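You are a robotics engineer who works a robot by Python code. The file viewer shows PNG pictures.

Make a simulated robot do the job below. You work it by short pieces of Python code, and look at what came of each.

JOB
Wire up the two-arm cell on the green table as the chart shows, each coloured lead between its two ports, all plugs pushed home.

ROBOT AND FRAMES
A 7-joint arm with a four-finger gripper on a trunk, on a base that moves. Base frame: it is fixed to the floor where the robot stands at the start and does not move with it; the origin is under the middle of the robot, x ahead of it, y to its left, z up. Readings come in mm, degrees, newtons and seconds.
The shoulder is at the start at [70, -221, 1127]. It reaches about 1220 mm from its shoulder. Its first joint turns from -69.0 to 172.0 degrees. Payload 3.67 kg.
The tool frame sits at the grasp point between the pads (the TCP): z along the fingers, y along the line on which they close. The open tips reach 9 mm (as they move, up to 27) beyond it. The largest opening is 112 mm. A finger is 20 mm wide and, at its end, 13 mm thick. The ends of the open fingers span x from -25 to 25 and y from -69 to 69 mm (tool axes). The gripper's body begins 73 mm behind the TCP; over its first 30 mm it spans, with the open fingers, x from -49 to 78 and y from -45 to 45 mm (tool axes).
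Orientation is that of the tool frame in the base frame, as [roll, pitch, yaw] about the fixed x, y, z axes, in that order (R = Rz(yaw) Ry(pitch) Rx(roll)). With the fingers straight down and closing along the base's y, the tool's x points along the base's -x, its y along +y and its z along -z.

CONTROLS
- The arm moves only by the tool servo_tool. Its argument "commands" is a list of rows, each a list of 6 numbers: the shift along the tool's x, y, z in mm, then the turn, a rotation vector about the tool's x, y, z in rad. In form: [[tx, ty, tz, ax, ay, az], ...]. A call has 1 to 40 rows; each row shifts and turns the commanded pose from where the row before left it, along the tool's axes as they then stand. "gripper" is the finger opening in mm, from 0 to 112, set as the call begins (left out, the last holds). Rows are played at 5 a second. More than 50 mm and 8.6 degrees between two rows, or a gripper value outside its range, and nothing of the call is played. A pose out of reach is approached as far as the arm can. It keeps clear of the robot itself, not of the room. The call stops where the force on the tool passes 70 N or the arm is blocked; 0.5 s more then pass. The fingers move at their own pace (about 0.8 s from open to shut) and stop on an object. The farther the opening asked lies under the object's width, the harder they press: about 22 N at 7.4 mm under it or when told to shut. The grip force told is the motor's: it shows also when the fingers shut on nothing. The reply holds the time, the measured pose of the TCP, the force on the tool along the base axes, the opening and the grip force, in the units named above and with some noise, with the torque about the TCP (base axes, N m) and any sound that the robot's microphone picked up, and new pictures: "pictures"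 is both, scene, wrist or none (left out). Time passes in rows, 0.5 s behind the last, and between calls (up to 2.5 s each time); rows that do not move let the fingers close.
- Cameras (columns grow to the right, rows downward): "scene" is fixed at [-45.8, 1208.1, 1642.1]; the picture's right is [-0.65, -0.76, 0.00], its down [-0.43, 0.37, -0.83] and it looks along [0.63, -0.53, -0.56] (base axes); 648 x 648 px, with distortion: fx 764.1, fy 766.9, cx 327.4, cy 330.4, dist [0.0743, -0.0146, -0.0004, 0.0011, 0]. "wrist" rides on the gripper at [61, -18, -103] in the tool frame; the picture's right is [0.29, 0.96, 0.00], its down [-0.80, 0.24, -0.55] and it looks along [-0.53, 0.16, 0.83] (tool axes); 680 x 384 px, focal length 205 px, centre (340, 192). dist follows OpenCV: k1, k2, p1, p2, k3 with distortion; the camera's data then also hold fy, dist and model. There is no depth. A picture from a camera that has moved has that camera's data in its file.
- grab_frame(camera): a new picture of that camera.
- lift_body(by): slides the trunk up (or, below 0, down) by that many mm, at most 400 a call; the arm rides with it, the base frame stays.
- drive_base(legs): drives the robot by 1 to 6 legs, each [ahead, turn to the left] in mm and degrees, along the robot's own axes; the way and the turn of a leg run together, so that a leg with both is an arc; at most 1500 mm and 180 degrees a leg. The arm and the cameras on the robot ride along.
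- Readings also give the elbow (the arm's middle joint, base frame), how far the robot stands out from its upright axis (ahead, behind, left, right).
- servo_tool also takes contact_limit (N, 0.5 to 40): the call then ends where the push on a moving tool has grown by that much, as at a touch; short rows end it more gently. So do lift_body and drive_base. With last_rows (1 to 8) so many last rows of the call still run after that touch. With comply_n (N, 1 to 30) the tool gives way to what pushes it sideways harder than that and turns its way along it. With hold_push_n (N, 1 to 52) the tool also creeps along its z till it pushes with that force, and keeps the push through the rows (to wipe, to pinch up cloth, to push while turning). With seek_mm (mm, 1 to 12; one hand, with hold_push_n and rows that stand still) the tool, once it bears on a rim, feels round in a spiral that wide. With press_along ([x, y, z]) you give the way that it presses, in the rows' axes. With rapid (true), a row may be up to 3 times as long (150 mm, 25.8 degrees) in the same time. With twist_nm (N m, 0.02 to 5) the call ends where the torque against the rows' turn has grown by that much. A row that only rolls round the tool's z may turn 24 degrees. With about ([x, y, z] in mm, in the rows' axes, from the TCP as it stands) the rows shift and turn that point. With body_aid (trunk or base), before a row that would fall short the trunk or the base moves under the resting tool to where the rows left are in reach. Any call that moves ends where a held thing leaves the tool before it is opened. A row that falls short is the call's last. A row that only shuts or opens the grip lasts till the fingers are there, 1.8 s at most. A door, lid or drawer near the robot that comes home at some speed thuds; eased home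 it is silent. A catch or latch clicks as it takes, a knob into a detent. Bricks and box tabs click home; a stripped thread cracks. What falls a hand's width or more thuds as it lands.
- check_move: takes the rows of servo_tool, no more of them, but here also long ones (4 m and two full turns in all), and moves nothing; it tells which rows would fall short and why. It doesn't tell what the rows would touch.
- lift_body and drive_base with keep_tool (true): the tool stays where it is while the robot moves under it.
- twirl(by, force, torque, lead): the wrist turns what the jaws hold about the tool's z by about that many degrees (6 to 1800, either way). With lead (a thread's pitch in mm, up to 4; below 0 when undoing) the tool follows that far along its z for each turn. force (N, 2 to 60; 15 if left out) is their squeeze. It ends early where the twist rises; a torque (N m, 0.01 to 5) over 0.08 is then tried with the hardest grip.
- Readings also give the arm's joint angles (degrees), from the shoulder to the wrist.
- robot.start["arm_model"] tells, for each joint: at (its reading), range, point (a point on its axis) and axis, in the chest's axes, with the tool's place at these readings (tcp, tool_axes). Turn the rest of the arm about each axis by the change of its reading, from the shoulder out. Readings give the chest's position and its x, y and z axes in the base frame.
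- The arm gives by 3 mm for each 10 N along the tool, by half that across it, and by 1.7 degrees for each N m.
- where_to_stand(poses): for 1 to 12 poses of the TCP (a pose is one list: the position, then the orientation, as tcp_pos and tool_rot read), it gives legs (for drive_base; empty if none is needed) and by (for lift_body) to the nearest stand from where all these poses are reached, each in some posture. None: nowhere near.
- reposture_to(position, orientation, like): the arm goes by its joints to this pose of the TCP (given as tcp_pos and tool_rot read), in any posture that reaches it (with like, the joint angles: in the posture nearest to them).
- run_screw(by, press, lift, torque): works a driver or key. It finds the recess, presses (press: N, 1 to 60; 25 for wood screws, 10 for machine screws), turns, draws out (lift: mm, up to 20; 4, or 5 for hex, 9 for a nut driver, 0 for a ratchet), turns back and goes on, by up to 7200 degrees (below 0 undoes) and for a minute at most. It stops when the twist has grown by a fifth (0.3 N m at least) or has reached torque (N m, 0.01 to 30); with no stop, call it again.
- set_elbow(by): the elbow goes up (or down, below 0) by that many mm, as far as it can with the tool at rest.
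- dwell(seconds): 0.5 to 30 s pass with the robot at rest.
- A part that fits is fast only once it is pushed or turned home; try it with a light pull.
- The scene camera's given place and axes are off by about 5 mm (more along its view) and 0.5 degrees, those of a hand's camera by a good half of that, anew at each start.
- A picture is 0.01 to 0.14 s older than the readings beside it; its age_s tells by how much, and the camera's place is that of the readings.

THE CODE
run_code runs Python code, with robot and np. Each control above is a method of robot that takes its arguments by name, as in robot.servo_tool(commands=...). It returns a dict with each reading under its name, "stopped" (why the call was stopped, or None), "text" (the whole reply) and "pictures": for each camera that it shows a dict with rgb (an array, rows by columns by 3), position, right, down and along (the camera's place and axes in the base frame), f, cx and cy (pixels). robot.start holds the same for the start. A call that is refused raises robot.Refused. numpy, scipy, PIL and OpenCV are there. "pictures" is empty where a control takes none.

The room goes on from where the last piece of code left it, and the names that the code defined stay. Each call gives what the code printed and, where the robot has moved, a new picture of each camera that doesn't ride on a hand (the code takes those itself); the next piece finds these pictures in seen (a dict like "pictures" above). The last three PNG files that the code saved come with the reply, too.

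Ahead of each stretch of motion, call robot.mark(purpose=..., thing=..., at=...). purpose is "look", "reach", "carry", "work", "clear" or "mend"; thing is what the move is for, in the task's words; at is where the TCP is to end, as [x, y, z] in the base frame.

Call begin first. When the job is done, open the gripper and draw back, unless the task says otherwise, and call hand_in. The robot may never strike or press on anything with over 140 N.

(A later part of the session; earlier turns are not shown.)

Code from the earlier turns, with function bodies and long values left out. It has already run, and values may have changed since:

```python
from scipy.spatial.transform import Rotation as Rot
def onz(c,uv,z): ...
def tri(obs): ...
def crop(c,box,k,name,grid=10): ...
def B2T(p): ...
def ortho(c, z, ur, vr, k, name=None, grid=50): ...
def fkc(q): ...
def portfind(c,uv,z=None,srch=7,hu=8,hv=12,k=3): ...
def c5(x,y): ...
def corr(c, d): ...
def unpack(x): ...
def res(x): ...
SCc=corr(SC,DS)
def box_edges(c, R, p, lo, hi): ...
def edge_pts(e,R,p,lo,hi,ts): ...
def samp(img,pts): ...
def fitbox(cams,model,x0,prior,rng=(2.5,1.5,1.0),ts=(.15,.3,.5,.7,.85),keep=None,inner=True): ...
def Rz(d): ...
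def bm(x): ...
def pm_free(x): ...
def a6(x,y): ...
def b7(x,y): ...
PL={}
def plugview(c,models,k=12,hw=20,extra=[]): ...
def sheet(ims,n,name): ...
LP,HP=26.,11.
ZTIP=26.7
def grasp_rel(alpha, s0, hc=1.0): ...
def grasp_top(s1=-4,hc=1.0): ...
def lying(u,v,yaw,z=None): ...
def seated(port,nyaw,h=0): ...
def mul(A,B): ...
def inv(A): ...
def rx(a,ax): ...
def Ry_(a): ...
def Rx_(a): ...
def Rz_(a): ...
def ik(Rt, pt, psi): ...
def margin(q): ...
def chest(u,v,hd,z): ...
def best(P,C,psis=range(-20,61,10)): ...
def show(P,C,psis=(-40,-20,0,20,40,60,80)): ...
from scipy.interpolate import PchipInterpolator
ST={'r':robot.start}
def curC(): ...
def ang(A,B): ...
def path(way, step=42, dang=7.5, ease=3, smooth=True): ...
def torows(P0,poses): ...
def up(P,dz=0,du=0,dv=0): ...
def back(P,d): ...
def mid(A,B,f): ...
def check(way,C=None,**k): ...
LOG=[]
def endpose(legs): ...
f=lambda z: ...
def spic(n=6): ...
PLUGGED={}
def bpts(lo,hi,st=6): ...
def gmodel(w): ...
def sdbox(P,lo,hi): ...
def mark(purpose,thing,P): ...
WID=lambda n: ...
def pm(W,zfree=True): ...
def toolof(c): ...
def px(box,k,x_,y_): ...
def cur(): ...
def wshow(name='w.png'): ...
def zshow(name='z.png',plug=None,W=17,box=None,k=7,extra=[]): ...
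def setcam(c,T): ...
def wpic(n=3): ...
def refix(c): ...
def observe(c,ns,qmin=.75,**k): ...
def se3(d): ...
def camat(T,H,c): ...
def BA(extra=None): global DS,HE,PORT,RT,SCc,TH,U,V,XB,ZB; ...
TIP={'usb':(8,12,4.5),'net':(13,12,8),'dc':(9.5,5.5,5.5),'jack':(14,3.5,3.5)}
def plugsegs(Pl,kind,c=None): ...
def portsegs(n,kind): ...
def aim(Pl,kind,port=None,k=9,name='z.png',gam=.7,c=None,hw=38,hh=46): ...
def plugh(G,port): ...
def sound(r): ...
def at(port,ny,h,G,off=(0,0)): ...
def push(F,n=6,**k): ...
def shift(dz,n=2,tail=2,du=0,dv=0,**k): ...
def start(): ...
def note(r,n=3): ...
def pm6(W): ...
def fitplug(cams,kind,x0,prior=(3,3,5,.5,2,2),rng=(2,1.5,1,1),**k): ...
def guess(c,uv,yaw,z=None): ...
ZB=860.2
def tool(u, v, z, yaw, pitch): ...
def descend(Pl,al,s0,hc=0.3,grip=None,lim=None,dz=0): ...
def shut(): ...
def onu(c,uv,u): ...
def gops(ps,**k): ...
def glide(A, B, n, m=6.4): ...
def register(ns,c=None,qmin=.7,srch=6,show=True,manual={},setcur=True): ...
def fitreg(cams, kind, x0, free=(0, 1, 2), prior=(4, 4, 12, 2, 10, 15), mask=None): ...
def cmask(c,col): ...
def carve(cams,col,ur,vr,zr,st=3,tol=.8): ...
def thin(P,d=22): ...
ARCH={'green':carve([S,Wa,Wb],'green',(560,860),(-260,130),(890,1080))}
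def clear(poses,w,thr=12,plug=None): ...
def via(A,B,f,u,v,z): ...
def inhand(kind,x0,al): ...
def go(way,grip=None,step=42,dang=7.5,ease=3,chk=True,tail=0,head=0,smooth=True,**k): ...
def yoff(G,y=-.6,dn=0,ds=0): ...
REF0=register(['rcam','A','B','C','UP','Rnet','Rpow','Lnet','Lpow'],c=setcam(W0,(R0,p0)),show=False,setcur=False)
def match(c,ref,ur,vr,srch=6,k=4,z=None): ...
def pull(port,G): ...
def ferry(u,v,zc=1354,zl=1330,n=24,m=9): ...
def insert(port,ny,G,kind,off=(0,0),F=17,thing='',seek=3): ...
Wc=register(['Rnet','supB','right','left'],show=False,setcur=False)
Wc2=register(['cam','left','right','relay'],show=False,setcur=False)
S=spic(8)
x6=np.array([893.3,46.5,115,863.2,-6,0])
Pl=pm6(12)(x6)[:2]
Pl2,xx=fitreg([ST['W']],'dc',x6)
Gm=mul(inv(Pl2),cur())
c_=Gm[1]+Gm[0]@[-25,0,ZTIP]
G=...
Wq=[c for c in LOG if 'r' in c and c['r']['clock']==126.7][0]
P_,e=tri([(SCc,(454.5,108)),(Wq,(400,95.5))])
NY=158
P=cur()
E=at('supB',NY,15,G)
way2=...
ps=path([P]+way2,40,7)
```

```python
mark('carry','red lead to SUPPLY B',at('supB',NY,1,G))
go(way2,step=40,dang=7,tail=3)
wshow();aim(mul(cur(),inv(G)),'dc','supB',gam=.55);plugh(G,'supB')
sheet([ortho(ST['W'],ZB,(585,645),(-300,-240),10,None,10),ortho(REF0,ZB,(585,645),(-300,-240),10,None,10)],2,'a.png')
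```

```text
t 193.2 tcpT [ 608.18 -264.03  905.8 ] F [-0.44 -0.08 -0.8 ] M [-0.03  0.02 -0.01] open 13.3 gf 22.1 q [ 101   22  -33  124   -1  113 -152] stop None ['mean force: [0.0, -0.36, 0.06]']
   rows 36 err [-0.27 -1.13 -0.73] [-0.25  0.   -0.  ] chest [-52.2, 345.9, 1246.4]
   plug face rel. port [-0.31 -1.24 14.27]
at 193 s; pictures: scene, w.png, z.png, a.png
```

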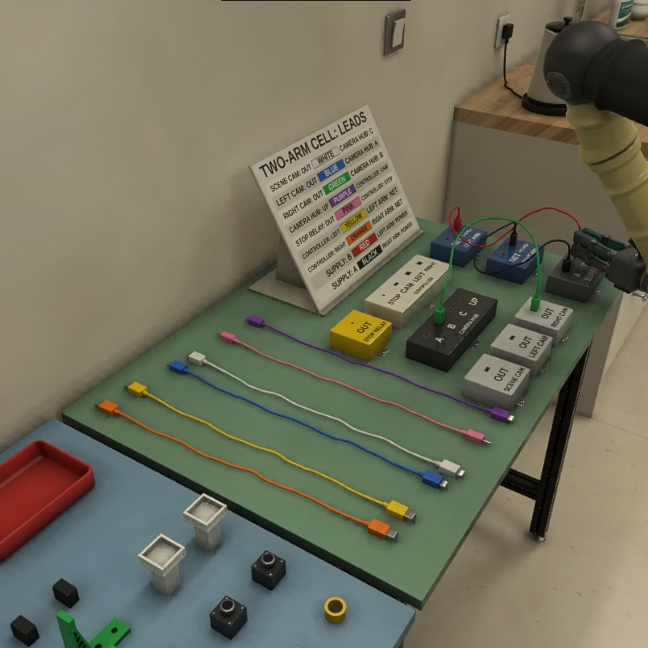

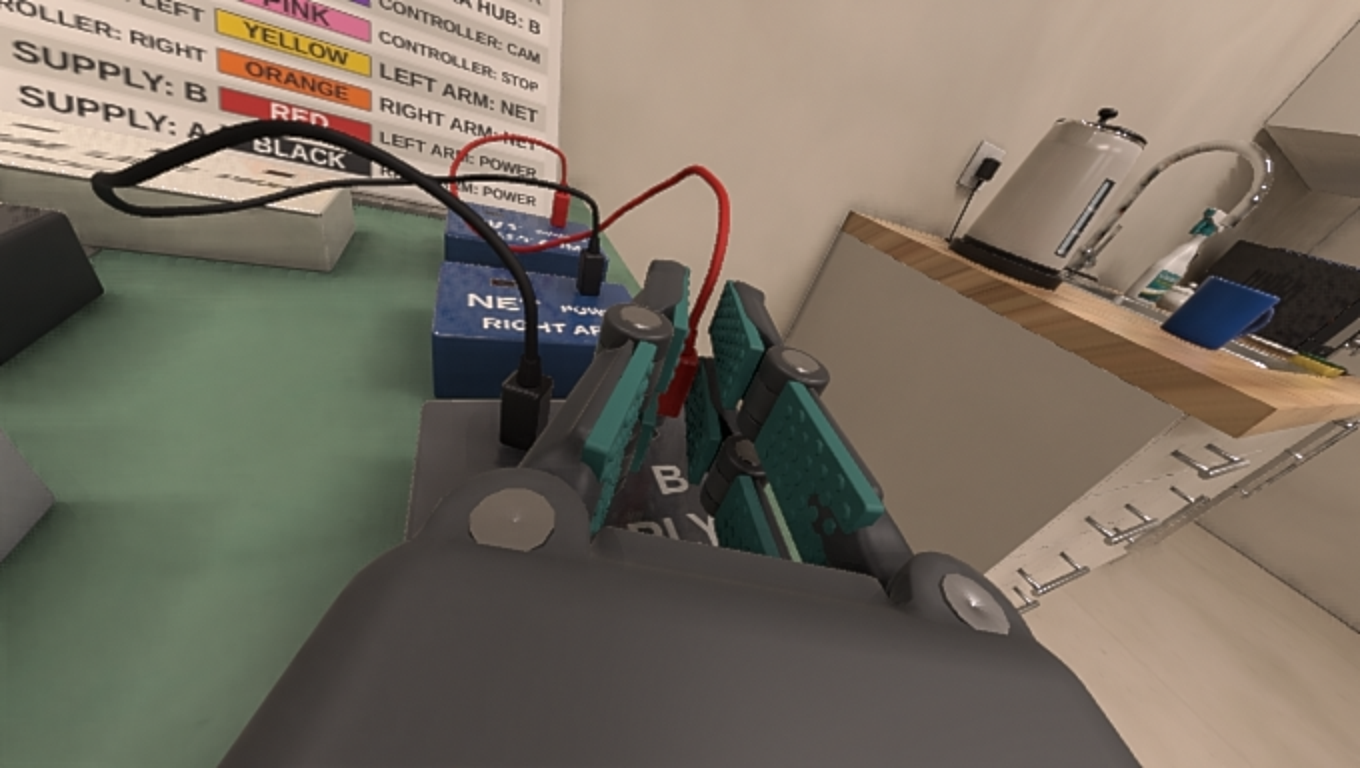

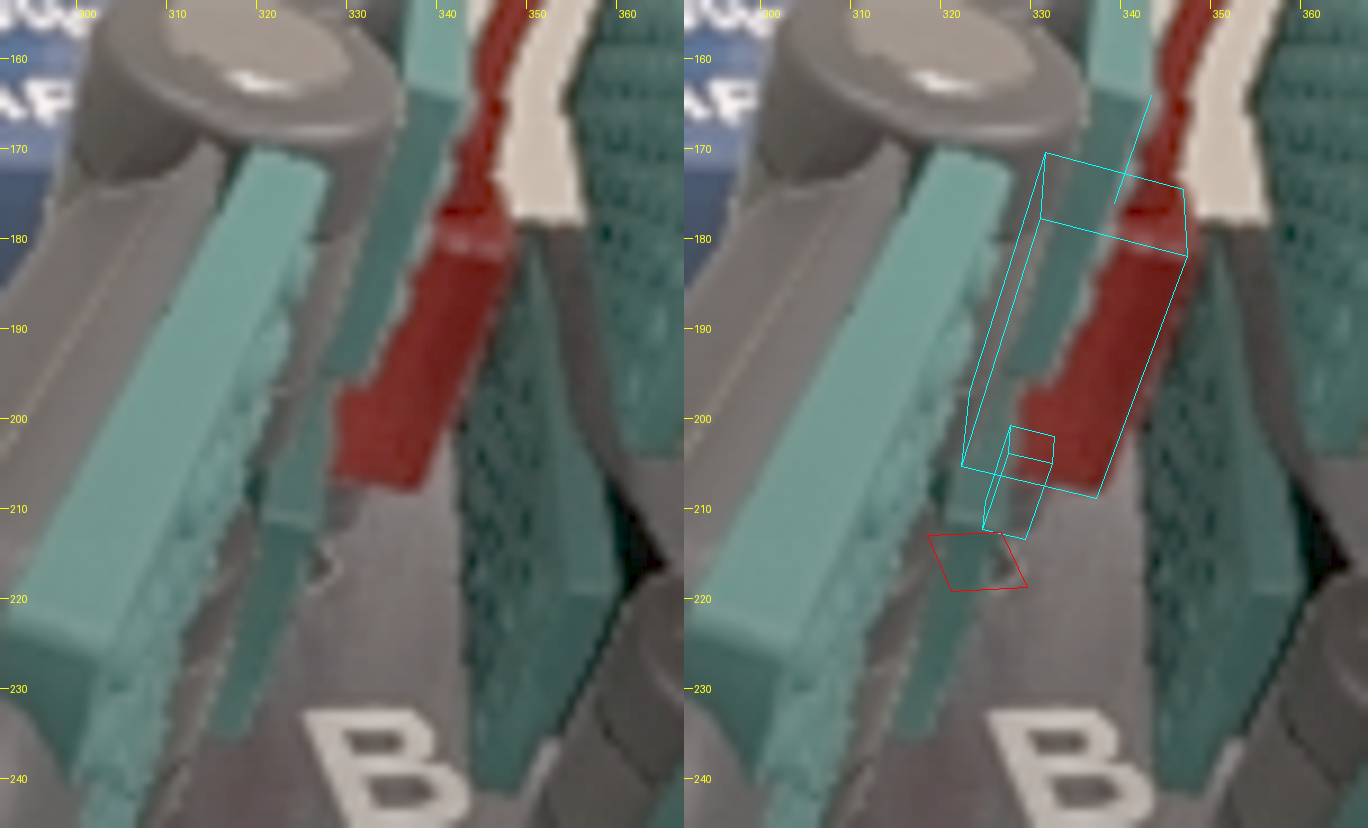

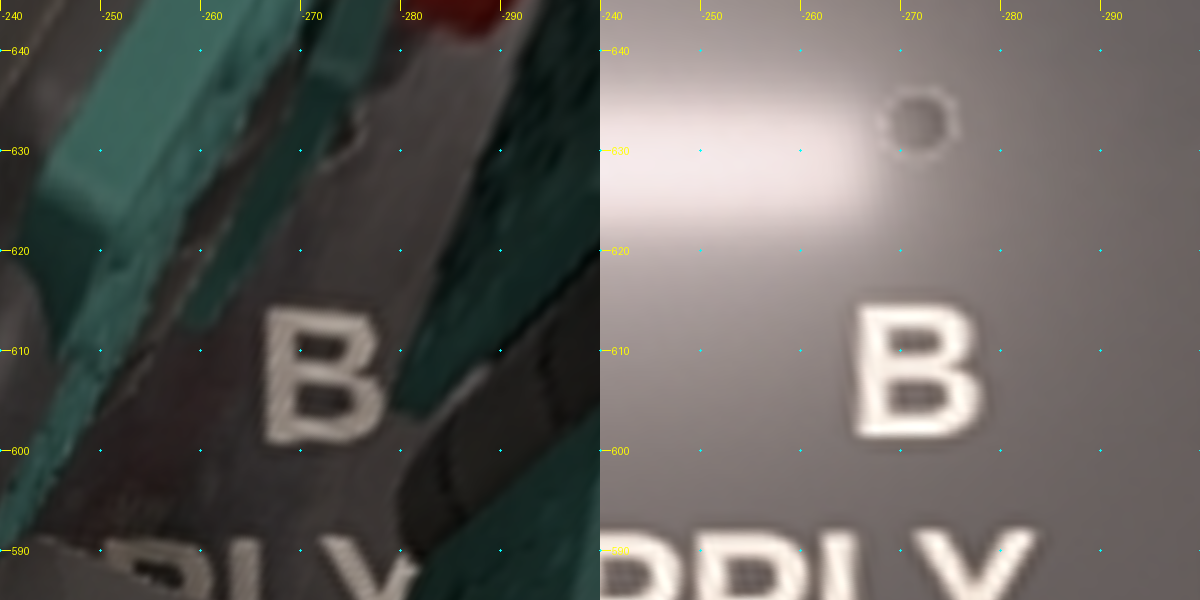

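```python
S=spic(8);crop(S,(420,185,600,290),8,'s.png');crop(ST['W'],(200,50,380,160),8,'a.png')
A_=carve([S,ST['W']],'red',(640,1020),(-420,-140),(830,1010),st=2.5,tol=.6);print(thin(A_,16).round())
```

```text
[[ 646. -282.  944.]
 [ 647. -265.  956.]
 [ 654. -278.  952.]
 [ 661. -287.  949.]
 [ 668. -279.  955.]
 [ 680. -293.  950.]
 [ 684. -284.  955.]
 [ 690. -303.  947.]
 [ 689. -292.  952.]
 [ 733. -292.  937.]
 [ 749. -347.  911.]
 [ 754. -356.  905.]
 [ 809. -231.  862.]
 [ 845. -152.  912.]
 [ 862. -202.  906.]
 [ 869. -214.  916.]
 [ 869. -197.  896.]
 [ 875. -227.  919.]
 [ 879. -205.  907.]
 [ 887. -271.  884.]
 [ 890. -238.  919.]
 [ 891. -273.  869.]
 [ 893. -256.  918.]
 [ 889. -219.  915.]
 [ 898. -289.  853.]
 [ 897. -276.  882.]
 [ 899. -274.  905.]
 [ 899. -270.  913.]
 [ 903. -303.  856.]
 [ 900. -275.  856.]
 [ 896. -236.  916.]
 [ 905. -276.  866.]
 [ 910. -272.  878.]
 [ 911. -319.  865.]
 [ 909. -292.  848.]
 [ 912. -277.  894.]
 [ 917. -305.  850.]
 [ 915. -281.  866.]
 [ 918. -329.  872.]
 [ 915. -280.  879.]
 [ 929. -322.  858.]
 [ 930. -337.  874.]
 [ 930. -316.  851.]
 [ 935. -330.  862.]]
at 193 s; pictures: s.png, a.png
```

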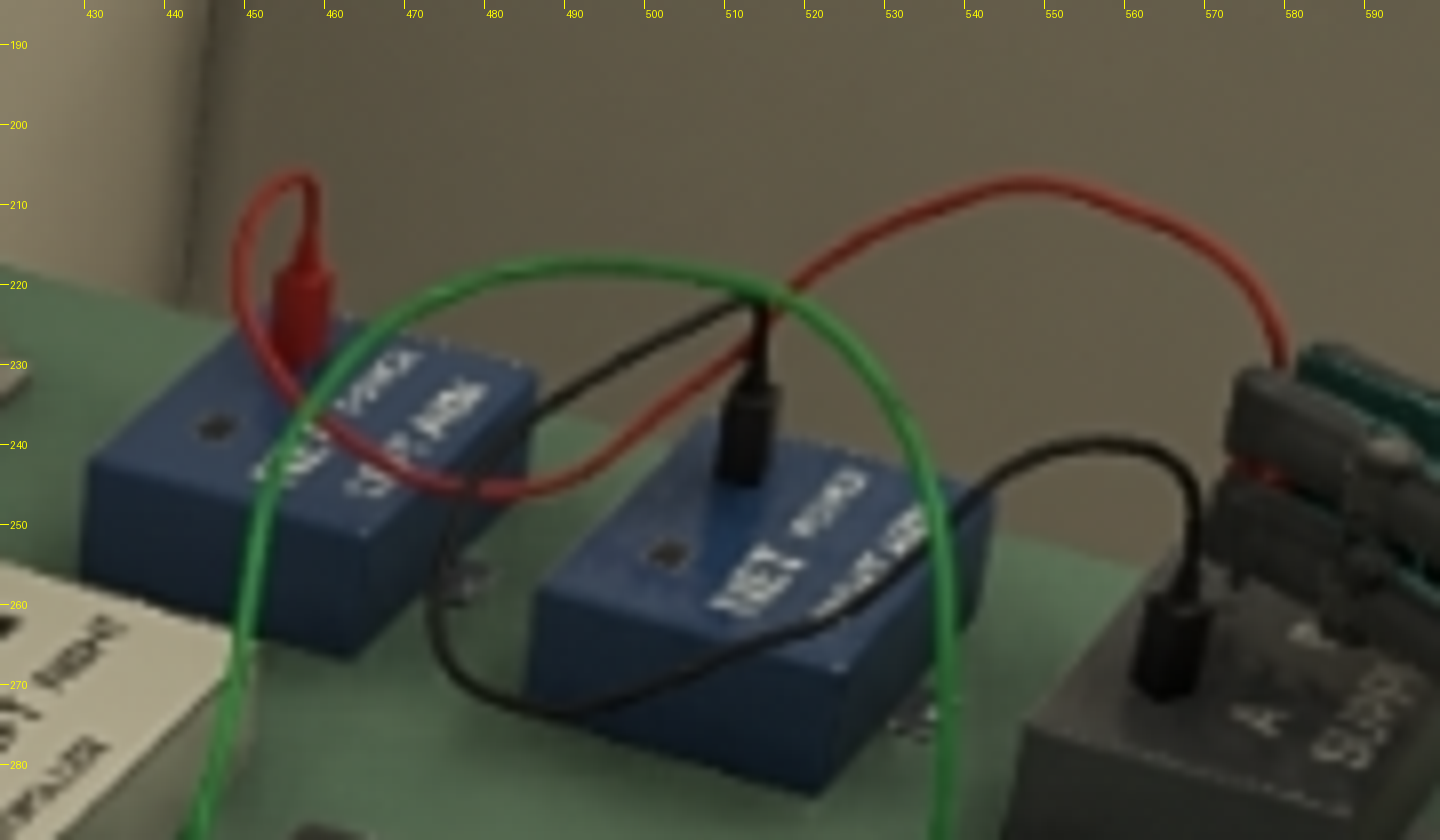

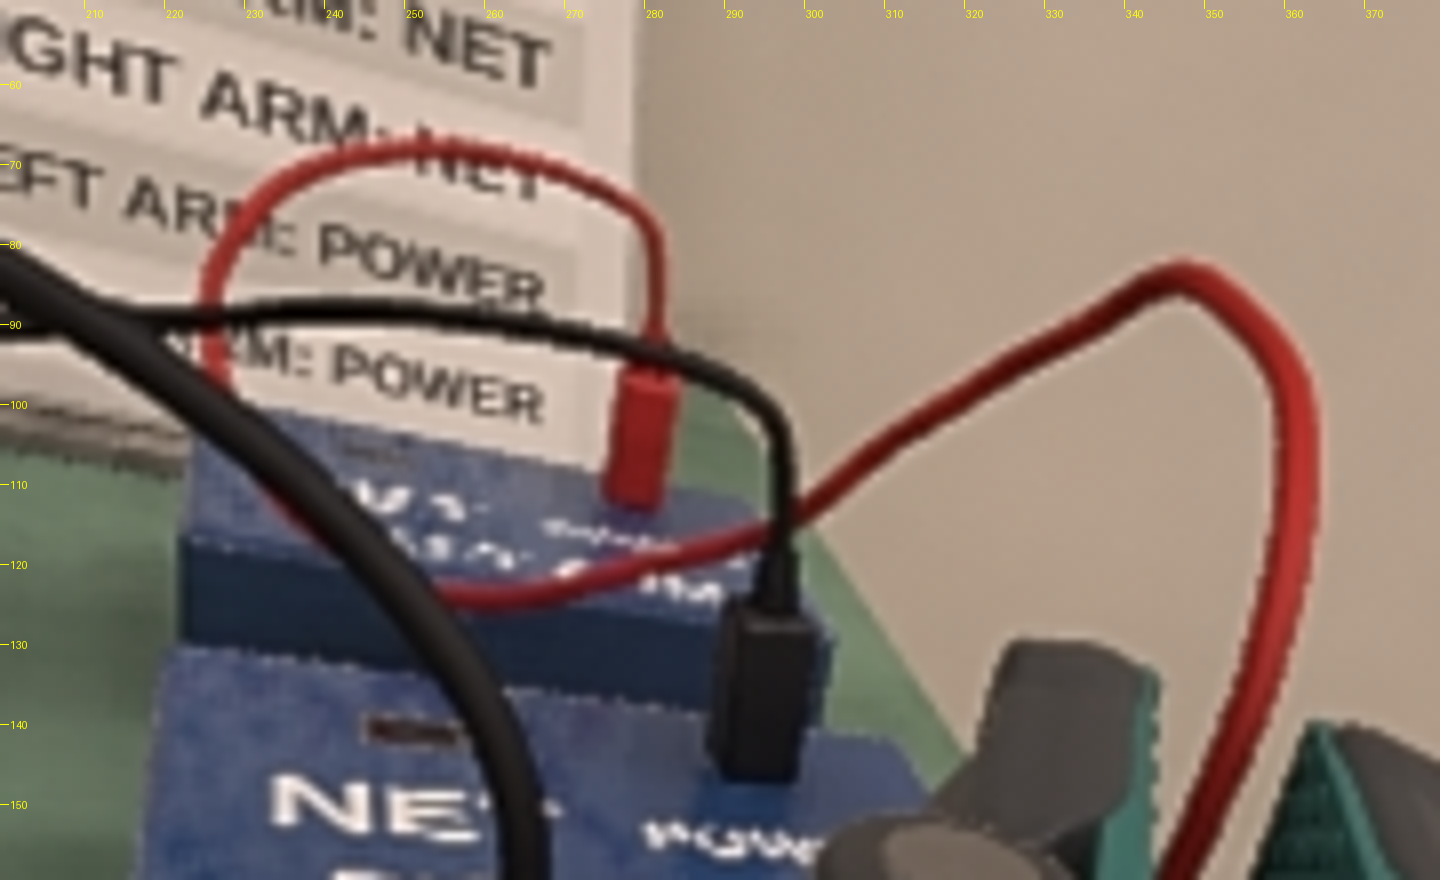

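```python
def poly(L_): L_=np.array(L_,float);return np.array([p+(q-p)*t for p,q in zip(L_,L_[1:]) for t in np.linspace(0,1,10)])
ARCH['red']=poly([(892,-272,897),(893,-265,912),(890,-240,919),(880,-215,915),(865,-197,897),(840,-195,875),(809,-231,862),(790,-290,880),(750,-335,910),(690,-295,945),(648,-280,935),(632,-272,897)])
def insert(port,ny,G,kind,off=(0,0),F=17,thing='',seek=3,pre=True):
    tl=TIP[kind][0]
    mark('work',thing,at(port,ny,1,G,off))
    if pre: go([at(port,ny,tl+3.5,G,off)],step=4,ease=0,tail=0)
    r=push(F,3,seek_mm=seek);d=plugh(G,port)
    ok='heard' in r['text'] and d[2]<2.6
    if ok:
        z=abs(cur()[0][2,2]);r=shift(2.0+1.7*z,2,2);d2=plugh(G,port);ok=d2[2]-d[2]<1.5
    print('HOME' if ok else 'NOT HOME');return ok
ok=insert('supB',NY,G,'dc',thing='red lead into SUPPLY B',pre=False)
aim(mul(cur(),inv(G)),'dc','supB',gam=.55)
```

```text
t 198.1 tcpT [ 609.55 -262.57  890.6 ] F [-3.19  0.84  5.5 ] M [-0.02  0.01 -0.02] open 13.3 gf 22.0 q [  94   18  -34  122    8  116 -145] stop stopped in row 3: it sank and bears again, or is held from two sides; the commanded pose is now the measured one ['mean force: [0.08, 0.27, 5.93]', 'the tool went since the first touch: [-1.6, -0.4, -8.3]', 'heard: snap', 'stopped in row 3: it sank and bears again, or is held from two sides; the commanded pose is now the measured one']
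   plug face rel. port [ 2.96 -0.32  0.79]
t 199.1 tcpT [ 609.81 -262.75  890.8 ] F [-0.68  1.56 -2.1 ] M [0.07 0.02 0.04] open 13.3 gf 22.4 q [  90   12  -37  122   15  114 -136] stop None ['mean force: [-0.62, 2.4, -1.91]']
   plug face rel. port [ 2.96 -0.29  0.7 ]
HOME
at 199 s; pictures: scene, z.png
```

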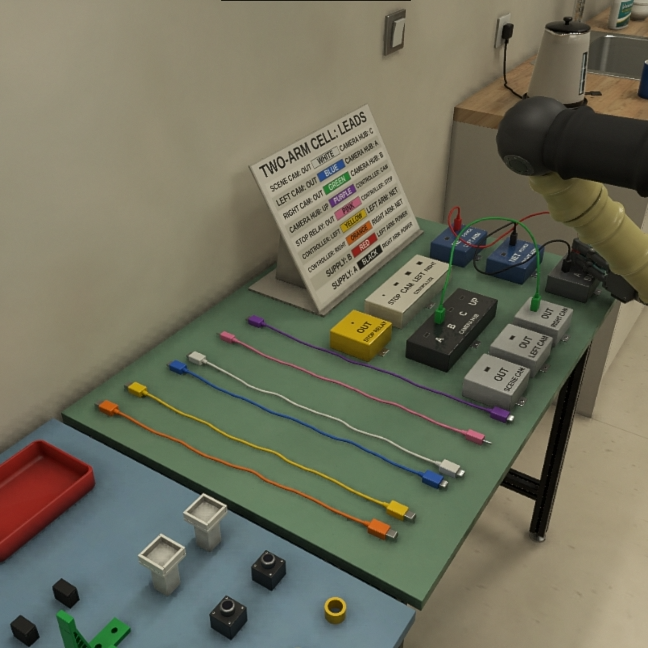

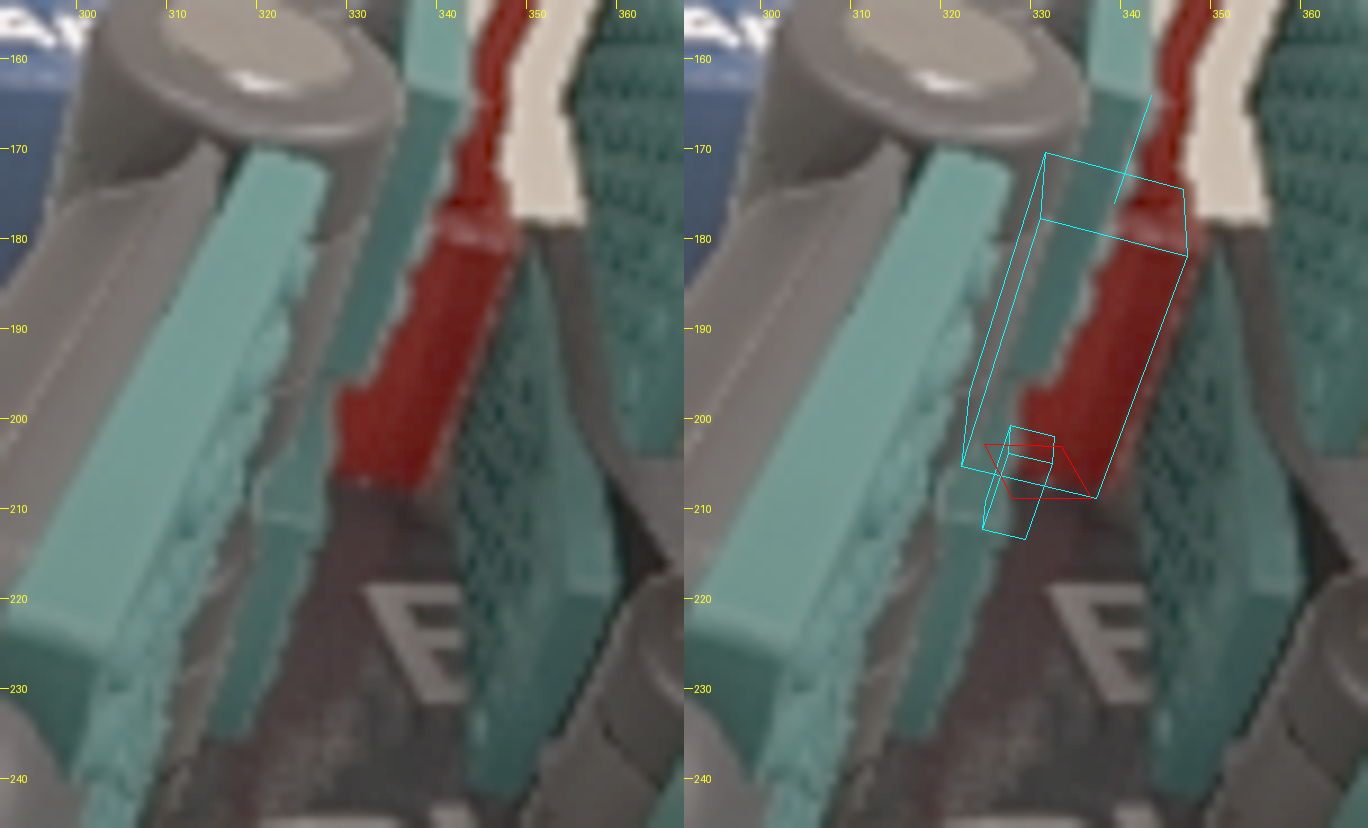

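```python
PLUGGED['supB']='red'
A=cur();E=back(A,42);E=(E[0]@Rot.from_rotvec([0,np.radians(-10),0]).as_matrix(),E[1]+[0,0,25]);print(B2T(E[0][:,2]),clear(path([A,up(back(A,20),6),E],20),21,10))
mark('clear','red lead',E)
go([up(back(A,20),6),E],grip=21,head=2,step=20,ease=2)
def sol(P,ps,sign=None):
    L_=[q for q in ik(*mul(inv(curC()),P),np.radians(ps)) if margin(q)[:4].min()>0 and (sign is None or q[5]*sign>0)]
    return L_[0] if L_ else None
G=grasp_rel(72,-16,0.3)
K_={'far':mul(lying(*PL['orange_f'][:3]),G),'mid':tool(850,520,1200,-45,42),'hang':tool(600,465,1274,265,62),'land':tool(868,110,1335,265,62),'lay':tool(850,-130,1150,310,85),'Rnet':at('Rnet',0,10,G),'Lnet':at('Lnet',0,10,G)}
for k_,P in K_.items():
    print(k_)
    for ps in(10,25,40,55):
        q=sol(P,ps,1);print('   ',ps,None if q is None else q.round().astype(int))
```

```text
[ 0.92 -0.36 -0.12] {('finger', 'sup'): 5.6, ('finger', 'plug supB'): -0.2, ('link', 'sup'): 2.7, ('finger', 'arch red'): 10.5}
t 201.1 tcpT [ 568.79 -247.74  914.  ] F [ 0.06  0.19 -0.3 ] M [-0.01  0.    0.  ] open 21.3 gf 0.1 q [  89    6  -44  131   12  111 -128] stop None []
   rows 6 err [-1.99 -0.33  0.47] [-0.28  0.4   0.17] chest [-52.1, 345.3, 1245.5]
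far
    10 [ 96 -20  11  56  44  43 144]
    25 [ 94 -13  24  56  36  48 136]
    40 [ 90  -8  37  56  28  52 128]
    55 [ 86  -3  50  56  20  55 120]
mid
    10 [140 -17  34  85 115  69 121]
    25 [134  -9  44  85 103  79 124]
    40 [126  -3  54  85  93  90 126]
    55 [118   2  66  85  82 100 125]
hang
    10 [158  -7  41 103 154  80 153]
    25 [150   1  51 103 144  87 164]
    40 [140   7  61 103 135  95 173]
    55 [ 130   12   73  103  128  104 -179]
land
    10 [150   6   8  84 143  79 117]
    25 [148  15  20  84 131  86 124]
    40 [143  24  33  84 120  94 130]
    55 [136  31  48  84 110 104 135]
lay
    10 [148  21 -14  91 163  49  43]
    25 [150  31  -4  91 145  54  55]
    40 [149  42   7  91 130  61  65]
    55 [146  52  21  91 117  70  72]
Rnet
    10 [125  33 -10  80 159  57 -12]
    25 [126  43   2  80 142  62  -2]
    40 [124  52  15  80 128  69   6]
    55 [117  60  32  80 115  78  12]
Lnet
    10 [110  31   0  53 162  72 -15]
    25 [109  37  14  53 147  75  -8]
    40 [106  43  29  53 133  80  -3]
    55 [100  48  47  53 119  85   2]
at 201 s; pictures: scene
```

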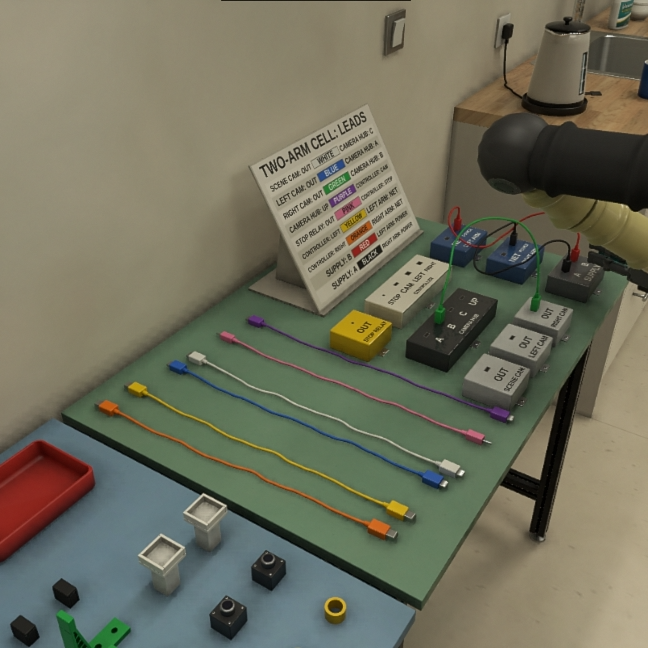

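```python
def fkw(q):
    p,R=fkc(q)[:2];return mul(curC(),(R,p))
def jway(qs,end,n=5):
    # Cartesian waypoints along a smooth joint path from the present pose
    qs=np.array([ST['r']['joint angles']]+list(qs),float);t=np.r_[0,np.cumsum(np.abs(np.diff(qs,axis=0)).max(1))]
    f=PchipInterpolator(t,qs);W_=[fkw(f(s_)) for s_ in np.linspace(0,t[-1],n*(len(qs)-1)+1)[1:-1]]
    return W_+[end]
G=grasp_rel(72,-16,0.3);Pl=lying(*PL['orange_f'][:3]);P=mul(Pl,G);pre=up(P,40,-8)
q1=sol(tool(590,-240,1060,-25,15),-15,1);q1[6]=-115
q2=sol(tool(800,110,1170,8,18),15,1);q2[6]=0
q3=sol(tool(1040,500,985,3,20),35,1);q3[6]=112
q4=sol(pre,38,1);print(np.array([q1,q2,q3,q4]).round())
way=jway([q1,q2,q3,q4],pre);ps=path([start()]+way,46,8.3)
print(len(ps),clear(ps+[P],27,25));print(robot.check_move(commands=torows(start(),ps)[:40])['text'])
print(np.array([B2T(p[1]) for p in ps[::3]]).round())
```

```text
[[ 140.   24.  -45.  141.  -21.   85. -115.]
 [ 154.   19.   -4.  135.  -11.   52.    0.]
 [ 109.    1.   36.   82.   29.   54.  112.]
 [  95.   -7.   37.   61.   30.   53.  129.]]
46 {('finger', 'plug supA'): 22.6, ('finger', 'table'): 0.3, ('link', 'table'): 10.4, ('body', 'table'): 11.4}
every row is in reach
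[[ 572. -253.  927.]
 [ 581. -269. 1004.]
 [ 587. -246. 1053.]
 [ 615. -219. 1065.]
 [ 661. -165. 1073.]
 [ 707.  -97. 1088.]
 [ 748.  -20. 1113.]
 [ 782.   60. 1146.]
 [ 812.  137. 1182.]
 [ 851.  208. 1196.]
 [ 894.  277. 1186.]
 [ 936.  344. 1158.]
 [ 973.  407. 1112.]
 [1010.  463. 1049.]
 [1053.  513.  961.]
 [1088.  560.  894.]]
at 201 s; pictures: scene
```

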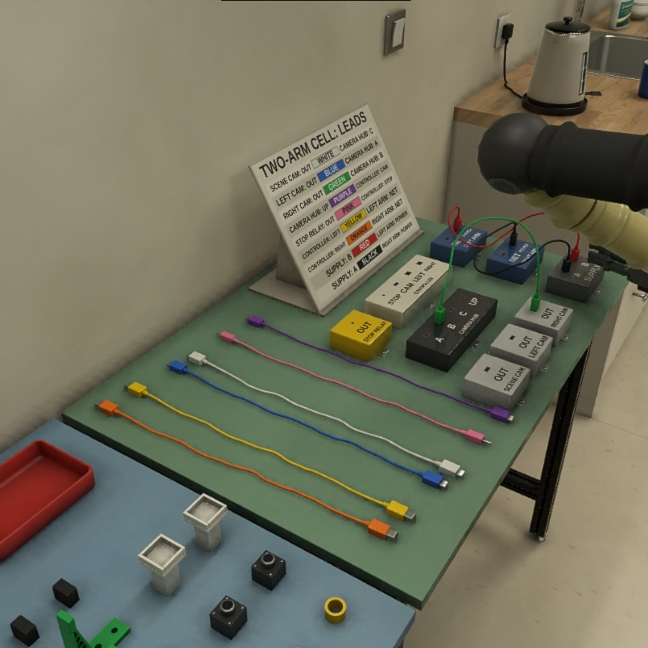

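```python
q1[6]=-88;q2[6]=8;q3[6]=108
way=jway([q1,q2,q3,q4],pre);ps=path([start()]+way,48,8.4,2);print(len(ps),clear(ps,27,25))
if len(ps)<=40:
    mark('reach','orange lead',P)
    r=go(way,grip=28,step=48,dang=8.4,ease=2)
    if r:
        Pl,xx=fitreg([ST['W']],'net',np.r_[PL['orange_f'][:3]+[1.5,1,0]]);aim(Pl,'net',k=7);wshow()
```

```text
44 {('finger', 'plug supA'): 22.2}
at 201 s; pictures: none, as the robot has not moved
```

```python
ps=path([start()]+way,52,10.3,3);print(len(ps))
mark('reach','orange lead',P)
r=go(way,grip=28,step=52,dang=10.3,ease=3,tail=1,rapid=True)
if r:
    Pl,xx=fitreg([ST['W']],'net',np.r_[PL['orange_f'][:3]+[1.5,1,0]]);aim(Pl,'net',k=7);wshow()
```

```text
37
t 209.2 tcpT [1087.34  560.73  895.3 ] F [ 0.22  0.04 -0.3 ] M [0.02 0.02 0.  ] open 27.9 gf 0.0 q [ 77   5  76  61   6  61 102] stop None []
   rows 38 err [-0.18  0.99  1.57] [-0.11  0.3   0.  ] chest [-52.5, 345.4, 1244.6]
   fit [1133.05  560.33    2.38  821.4     0.      0.  ] 0.32
at 209 s; pictures: scene, z.png, w.png
```

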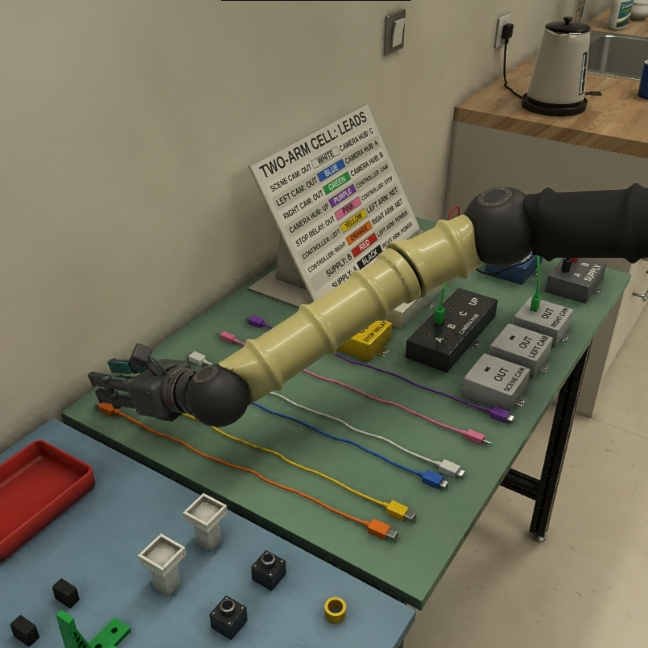

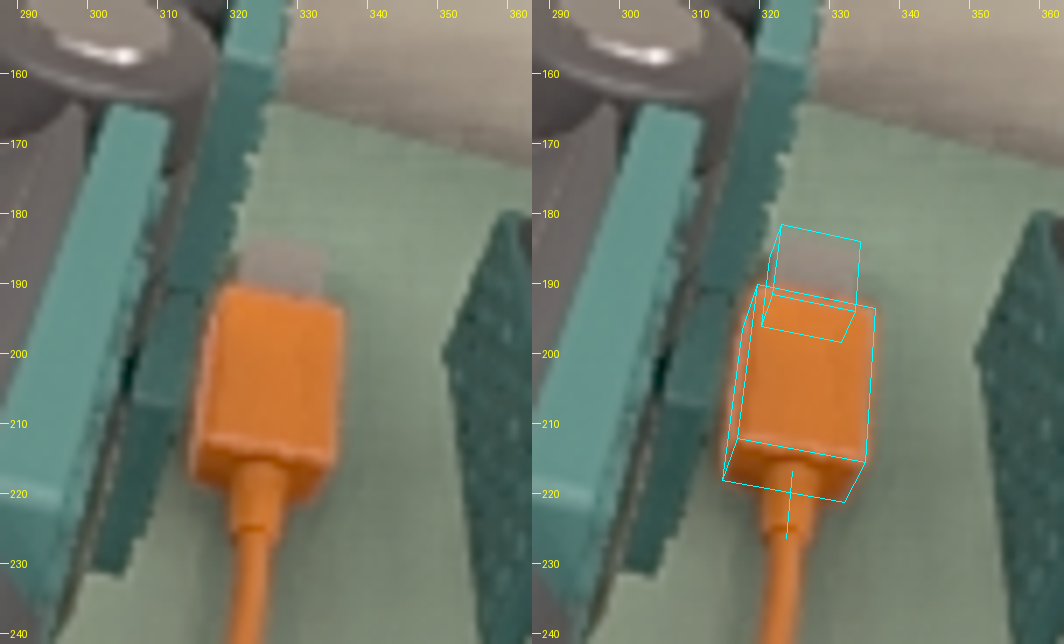

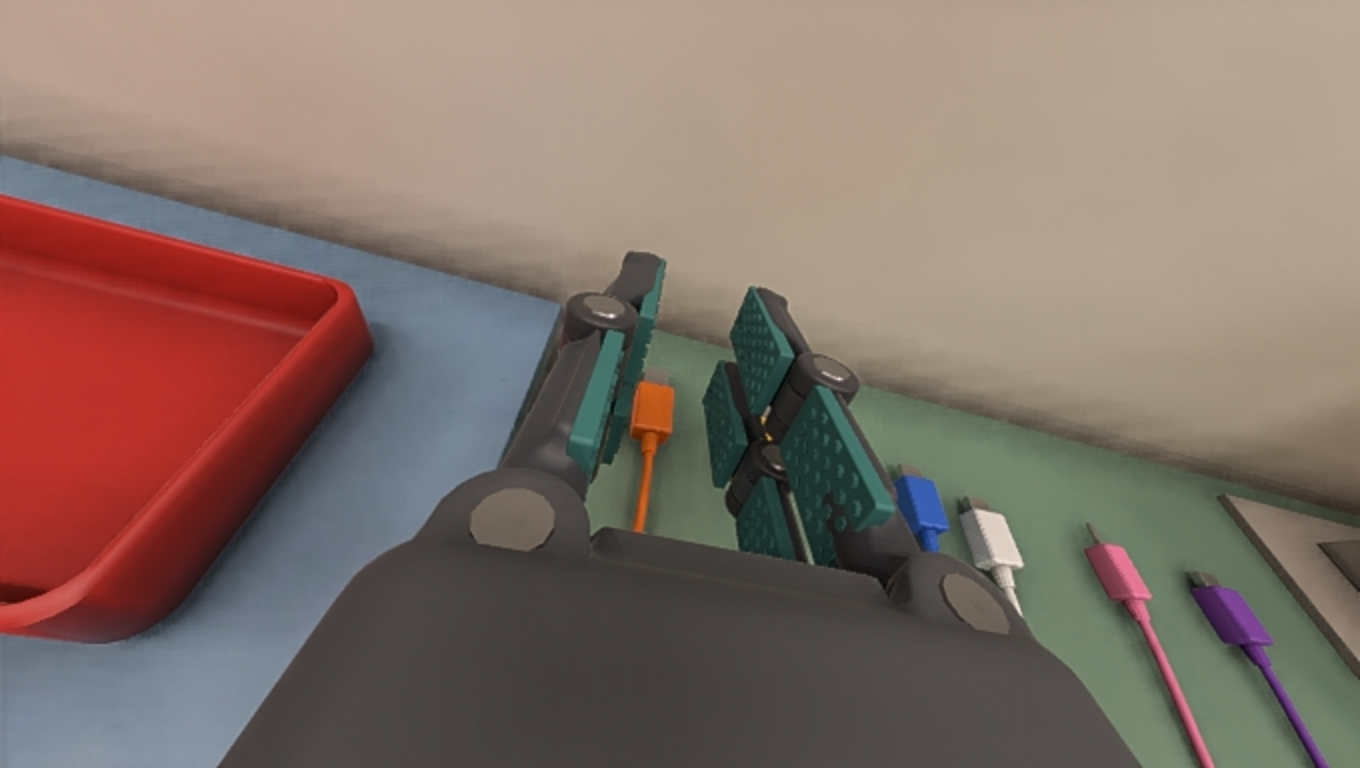

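```python
TIP['net']=(11,11.5,7)
def grab(Pl,xx,kind,al,s0,tol=2.2,hc=0,y=-.4):
    descend(Pl,al,s0,hc)
    G,c_=inhand(kind,xx,al)
    if abs(c_[1])<3 and abs(c_[0]-s0)<tol and c_[2]<-3.6:
        shut();G=yoff(G,y);aim(mul(cur(),inv(G)),kind,k=7);return G
    print('NOT CLOSED')
G=grab(Pl,xx,'net',72,-13.5)
```

```text
t 210.9 tcpT [1101.86  559.75  853.7 ] F [0.24 0.45 1.4 ] M [ 0.02 -0.04  0.  ] open 27.9 gf 0.2 q [ 75   4  75  55   3  54 104] stop None ['mean force: [-0.17, 0.15, 0.64]']
   rows 8 err [-0.05  0.71  0.27] [-0.03  0.2   0.01] chest [-52.5, 345.2, 1244.7]
   fit [1133.76  560.47    2.71  821.4     0.      0.  ] 0.34
   corner in plug frame [-14.11   0.68  -5.17] yaw off -0.4
t 211.9 tcpT [1102.03  559.59  853.5 ] F [ 0.12 -0.66  0.3 ] M [-0.02  0.01  0.  ] open 17.9 gf 21.9 q [ 75   4  75  55   3  54 104] stop None ['mean force: [-0.21, 0.04, 0.84]']
at 212 s; pictures: scene, z0.png, z.png
```

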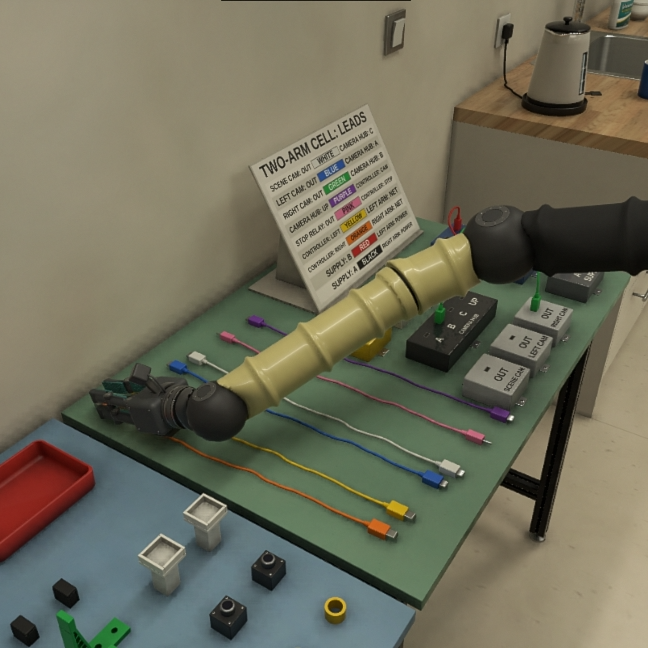

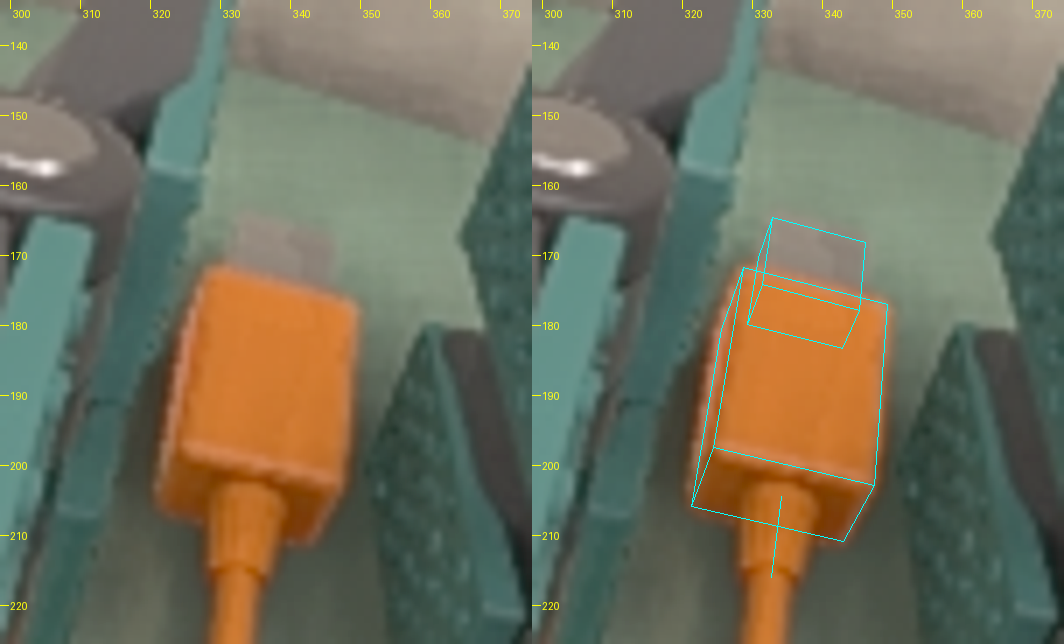

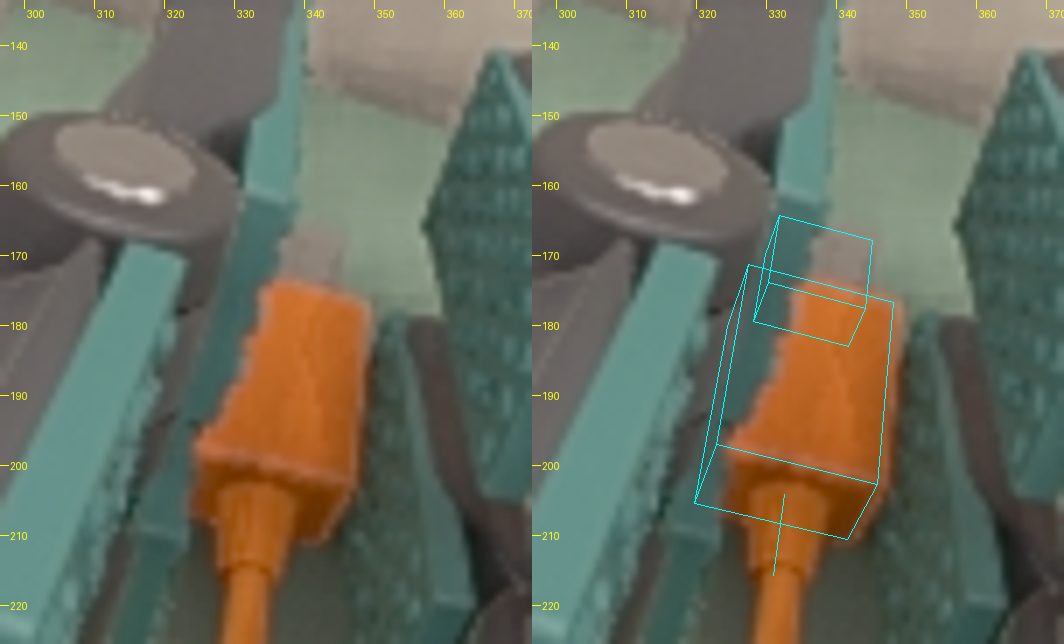

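```python
G=yoff(G,.5)
B=tool(620,470,1272,283,62)
way=[up(cur(),45,-8),tool(1055,557,990,0,24),tool(952,540,1148,-20,36),tool(775,502,1256,-50,51),B]
ps=path([start()]+way,36,6.5,4)+glide(B,up(B,42),11,3);print(len(ps))
L_=tool(866,112,1354,262,62)
E=at('Rnet',0,18,G)
full=ps+path([ps[-1],L_,tool(850,-60,1230,290,72),tool(825,-200,1050,345,98),up(E,10,30),E],100,15,0)
t=robot.check_move(commands=torows(start(),full[1::2]+[full[-1]]))['text'];print(t)
if t.startswith('every'):
    mark('carry','orange lead to RIGHT ARM NET',at('Rnet',0,1,G))
    gops(ps);S=spic(1);crop(S,(300,420,460,560),7,'s.png')
```

```text
34
every row is in reach
t 219.1 tcpT [ 620.06  469.8  1313.6 ] F [-0.03 -0.1  -0.8 ] M [-0.01 -0.04 -0.02] open 17.9 gf 21.3 q [143   7  62 102 130  95 155] stop None []
   rows 34 err [ 0.06 -0.2  -0.4 ]
at 219 s; pictures: scene, s.png
```

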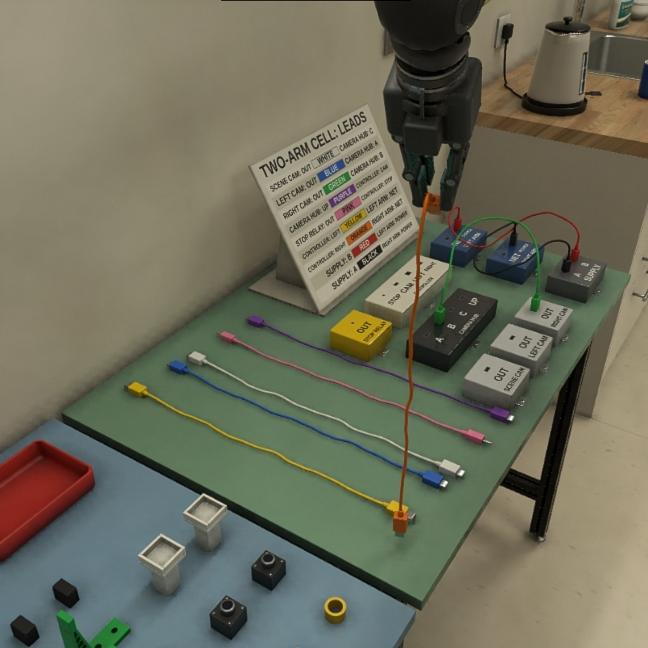

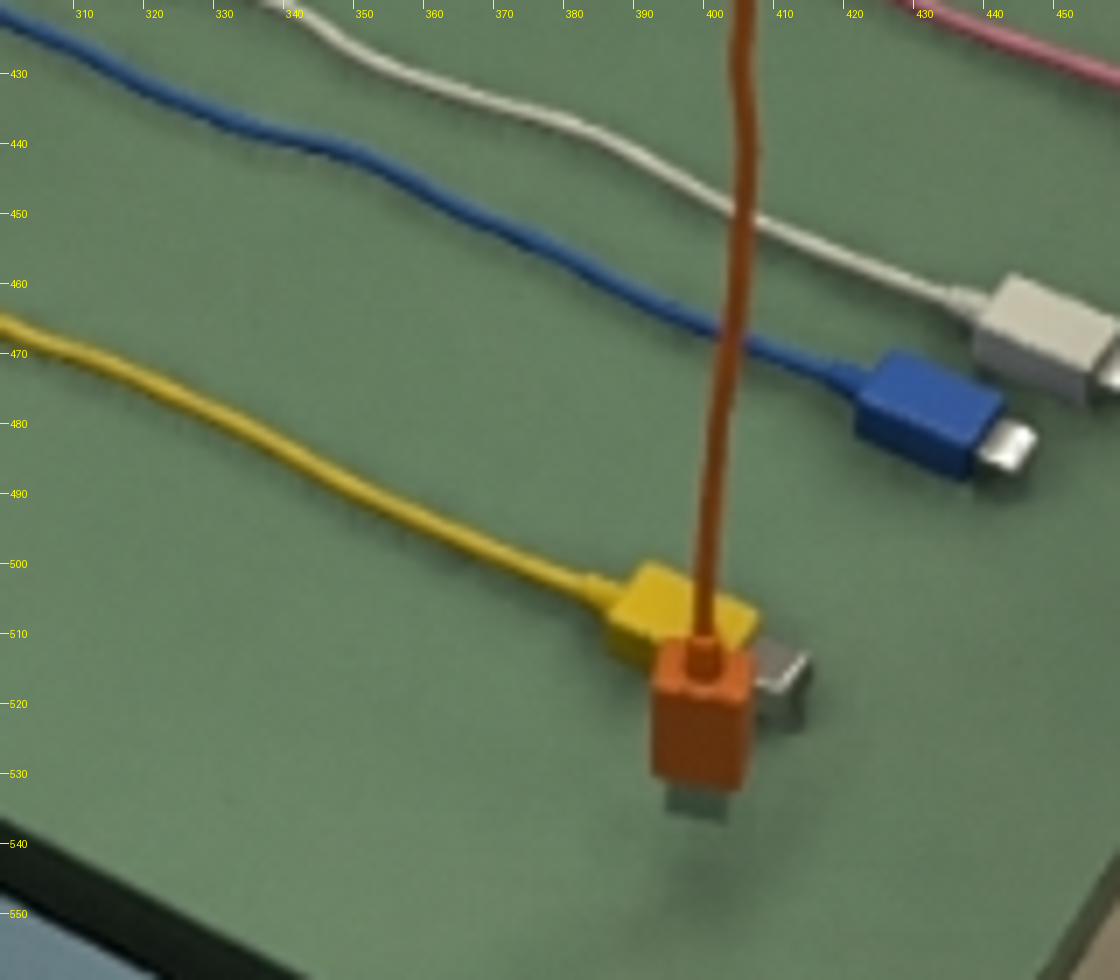

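```python
print([B2T(onz(S,(399,536),z)).round() for z in(830,840,850)])
def ferry(u,v,yaw,zc=1356,zl=1332,n=25,m=9):
    A=start();a=B2T(A[1]);B=tool(u,v,zc,yaw,62);g=glide(A,B,n)
    g=[(R,np.r_[p[:2],a[2]+(zc-a[2])*np.sin(min(1,(i+1)/9)*np.pi/2)**2]) for i,(R,p) in enumerate(g)]
    return gops(g+glide(B,up(B,zl-zc),m,2))
```

```text
[array([596., 536., 830.]), array([592., 544., 840.]), array([588., 552., 850.])]
at 219 s; pictures: none, as the robot has not moved
```

```python
ferry(860,113,252)
S=spic(3);crop(S,(310,270,420,370),10,'a.png',10)
```

```text
t 226.1 tcpT [ 860.17  111.64 1332.  ] F [ 0.19  0.99 -0.2 ] M [-0.02  0.03  0.01] open 17.9 gf 21.6 q [142  24  35  81 123  99 142] stop None []
   rows 34 err [ 0.17 -1.36  0.  ]
at 226 s; pictures: scene, a.png
```

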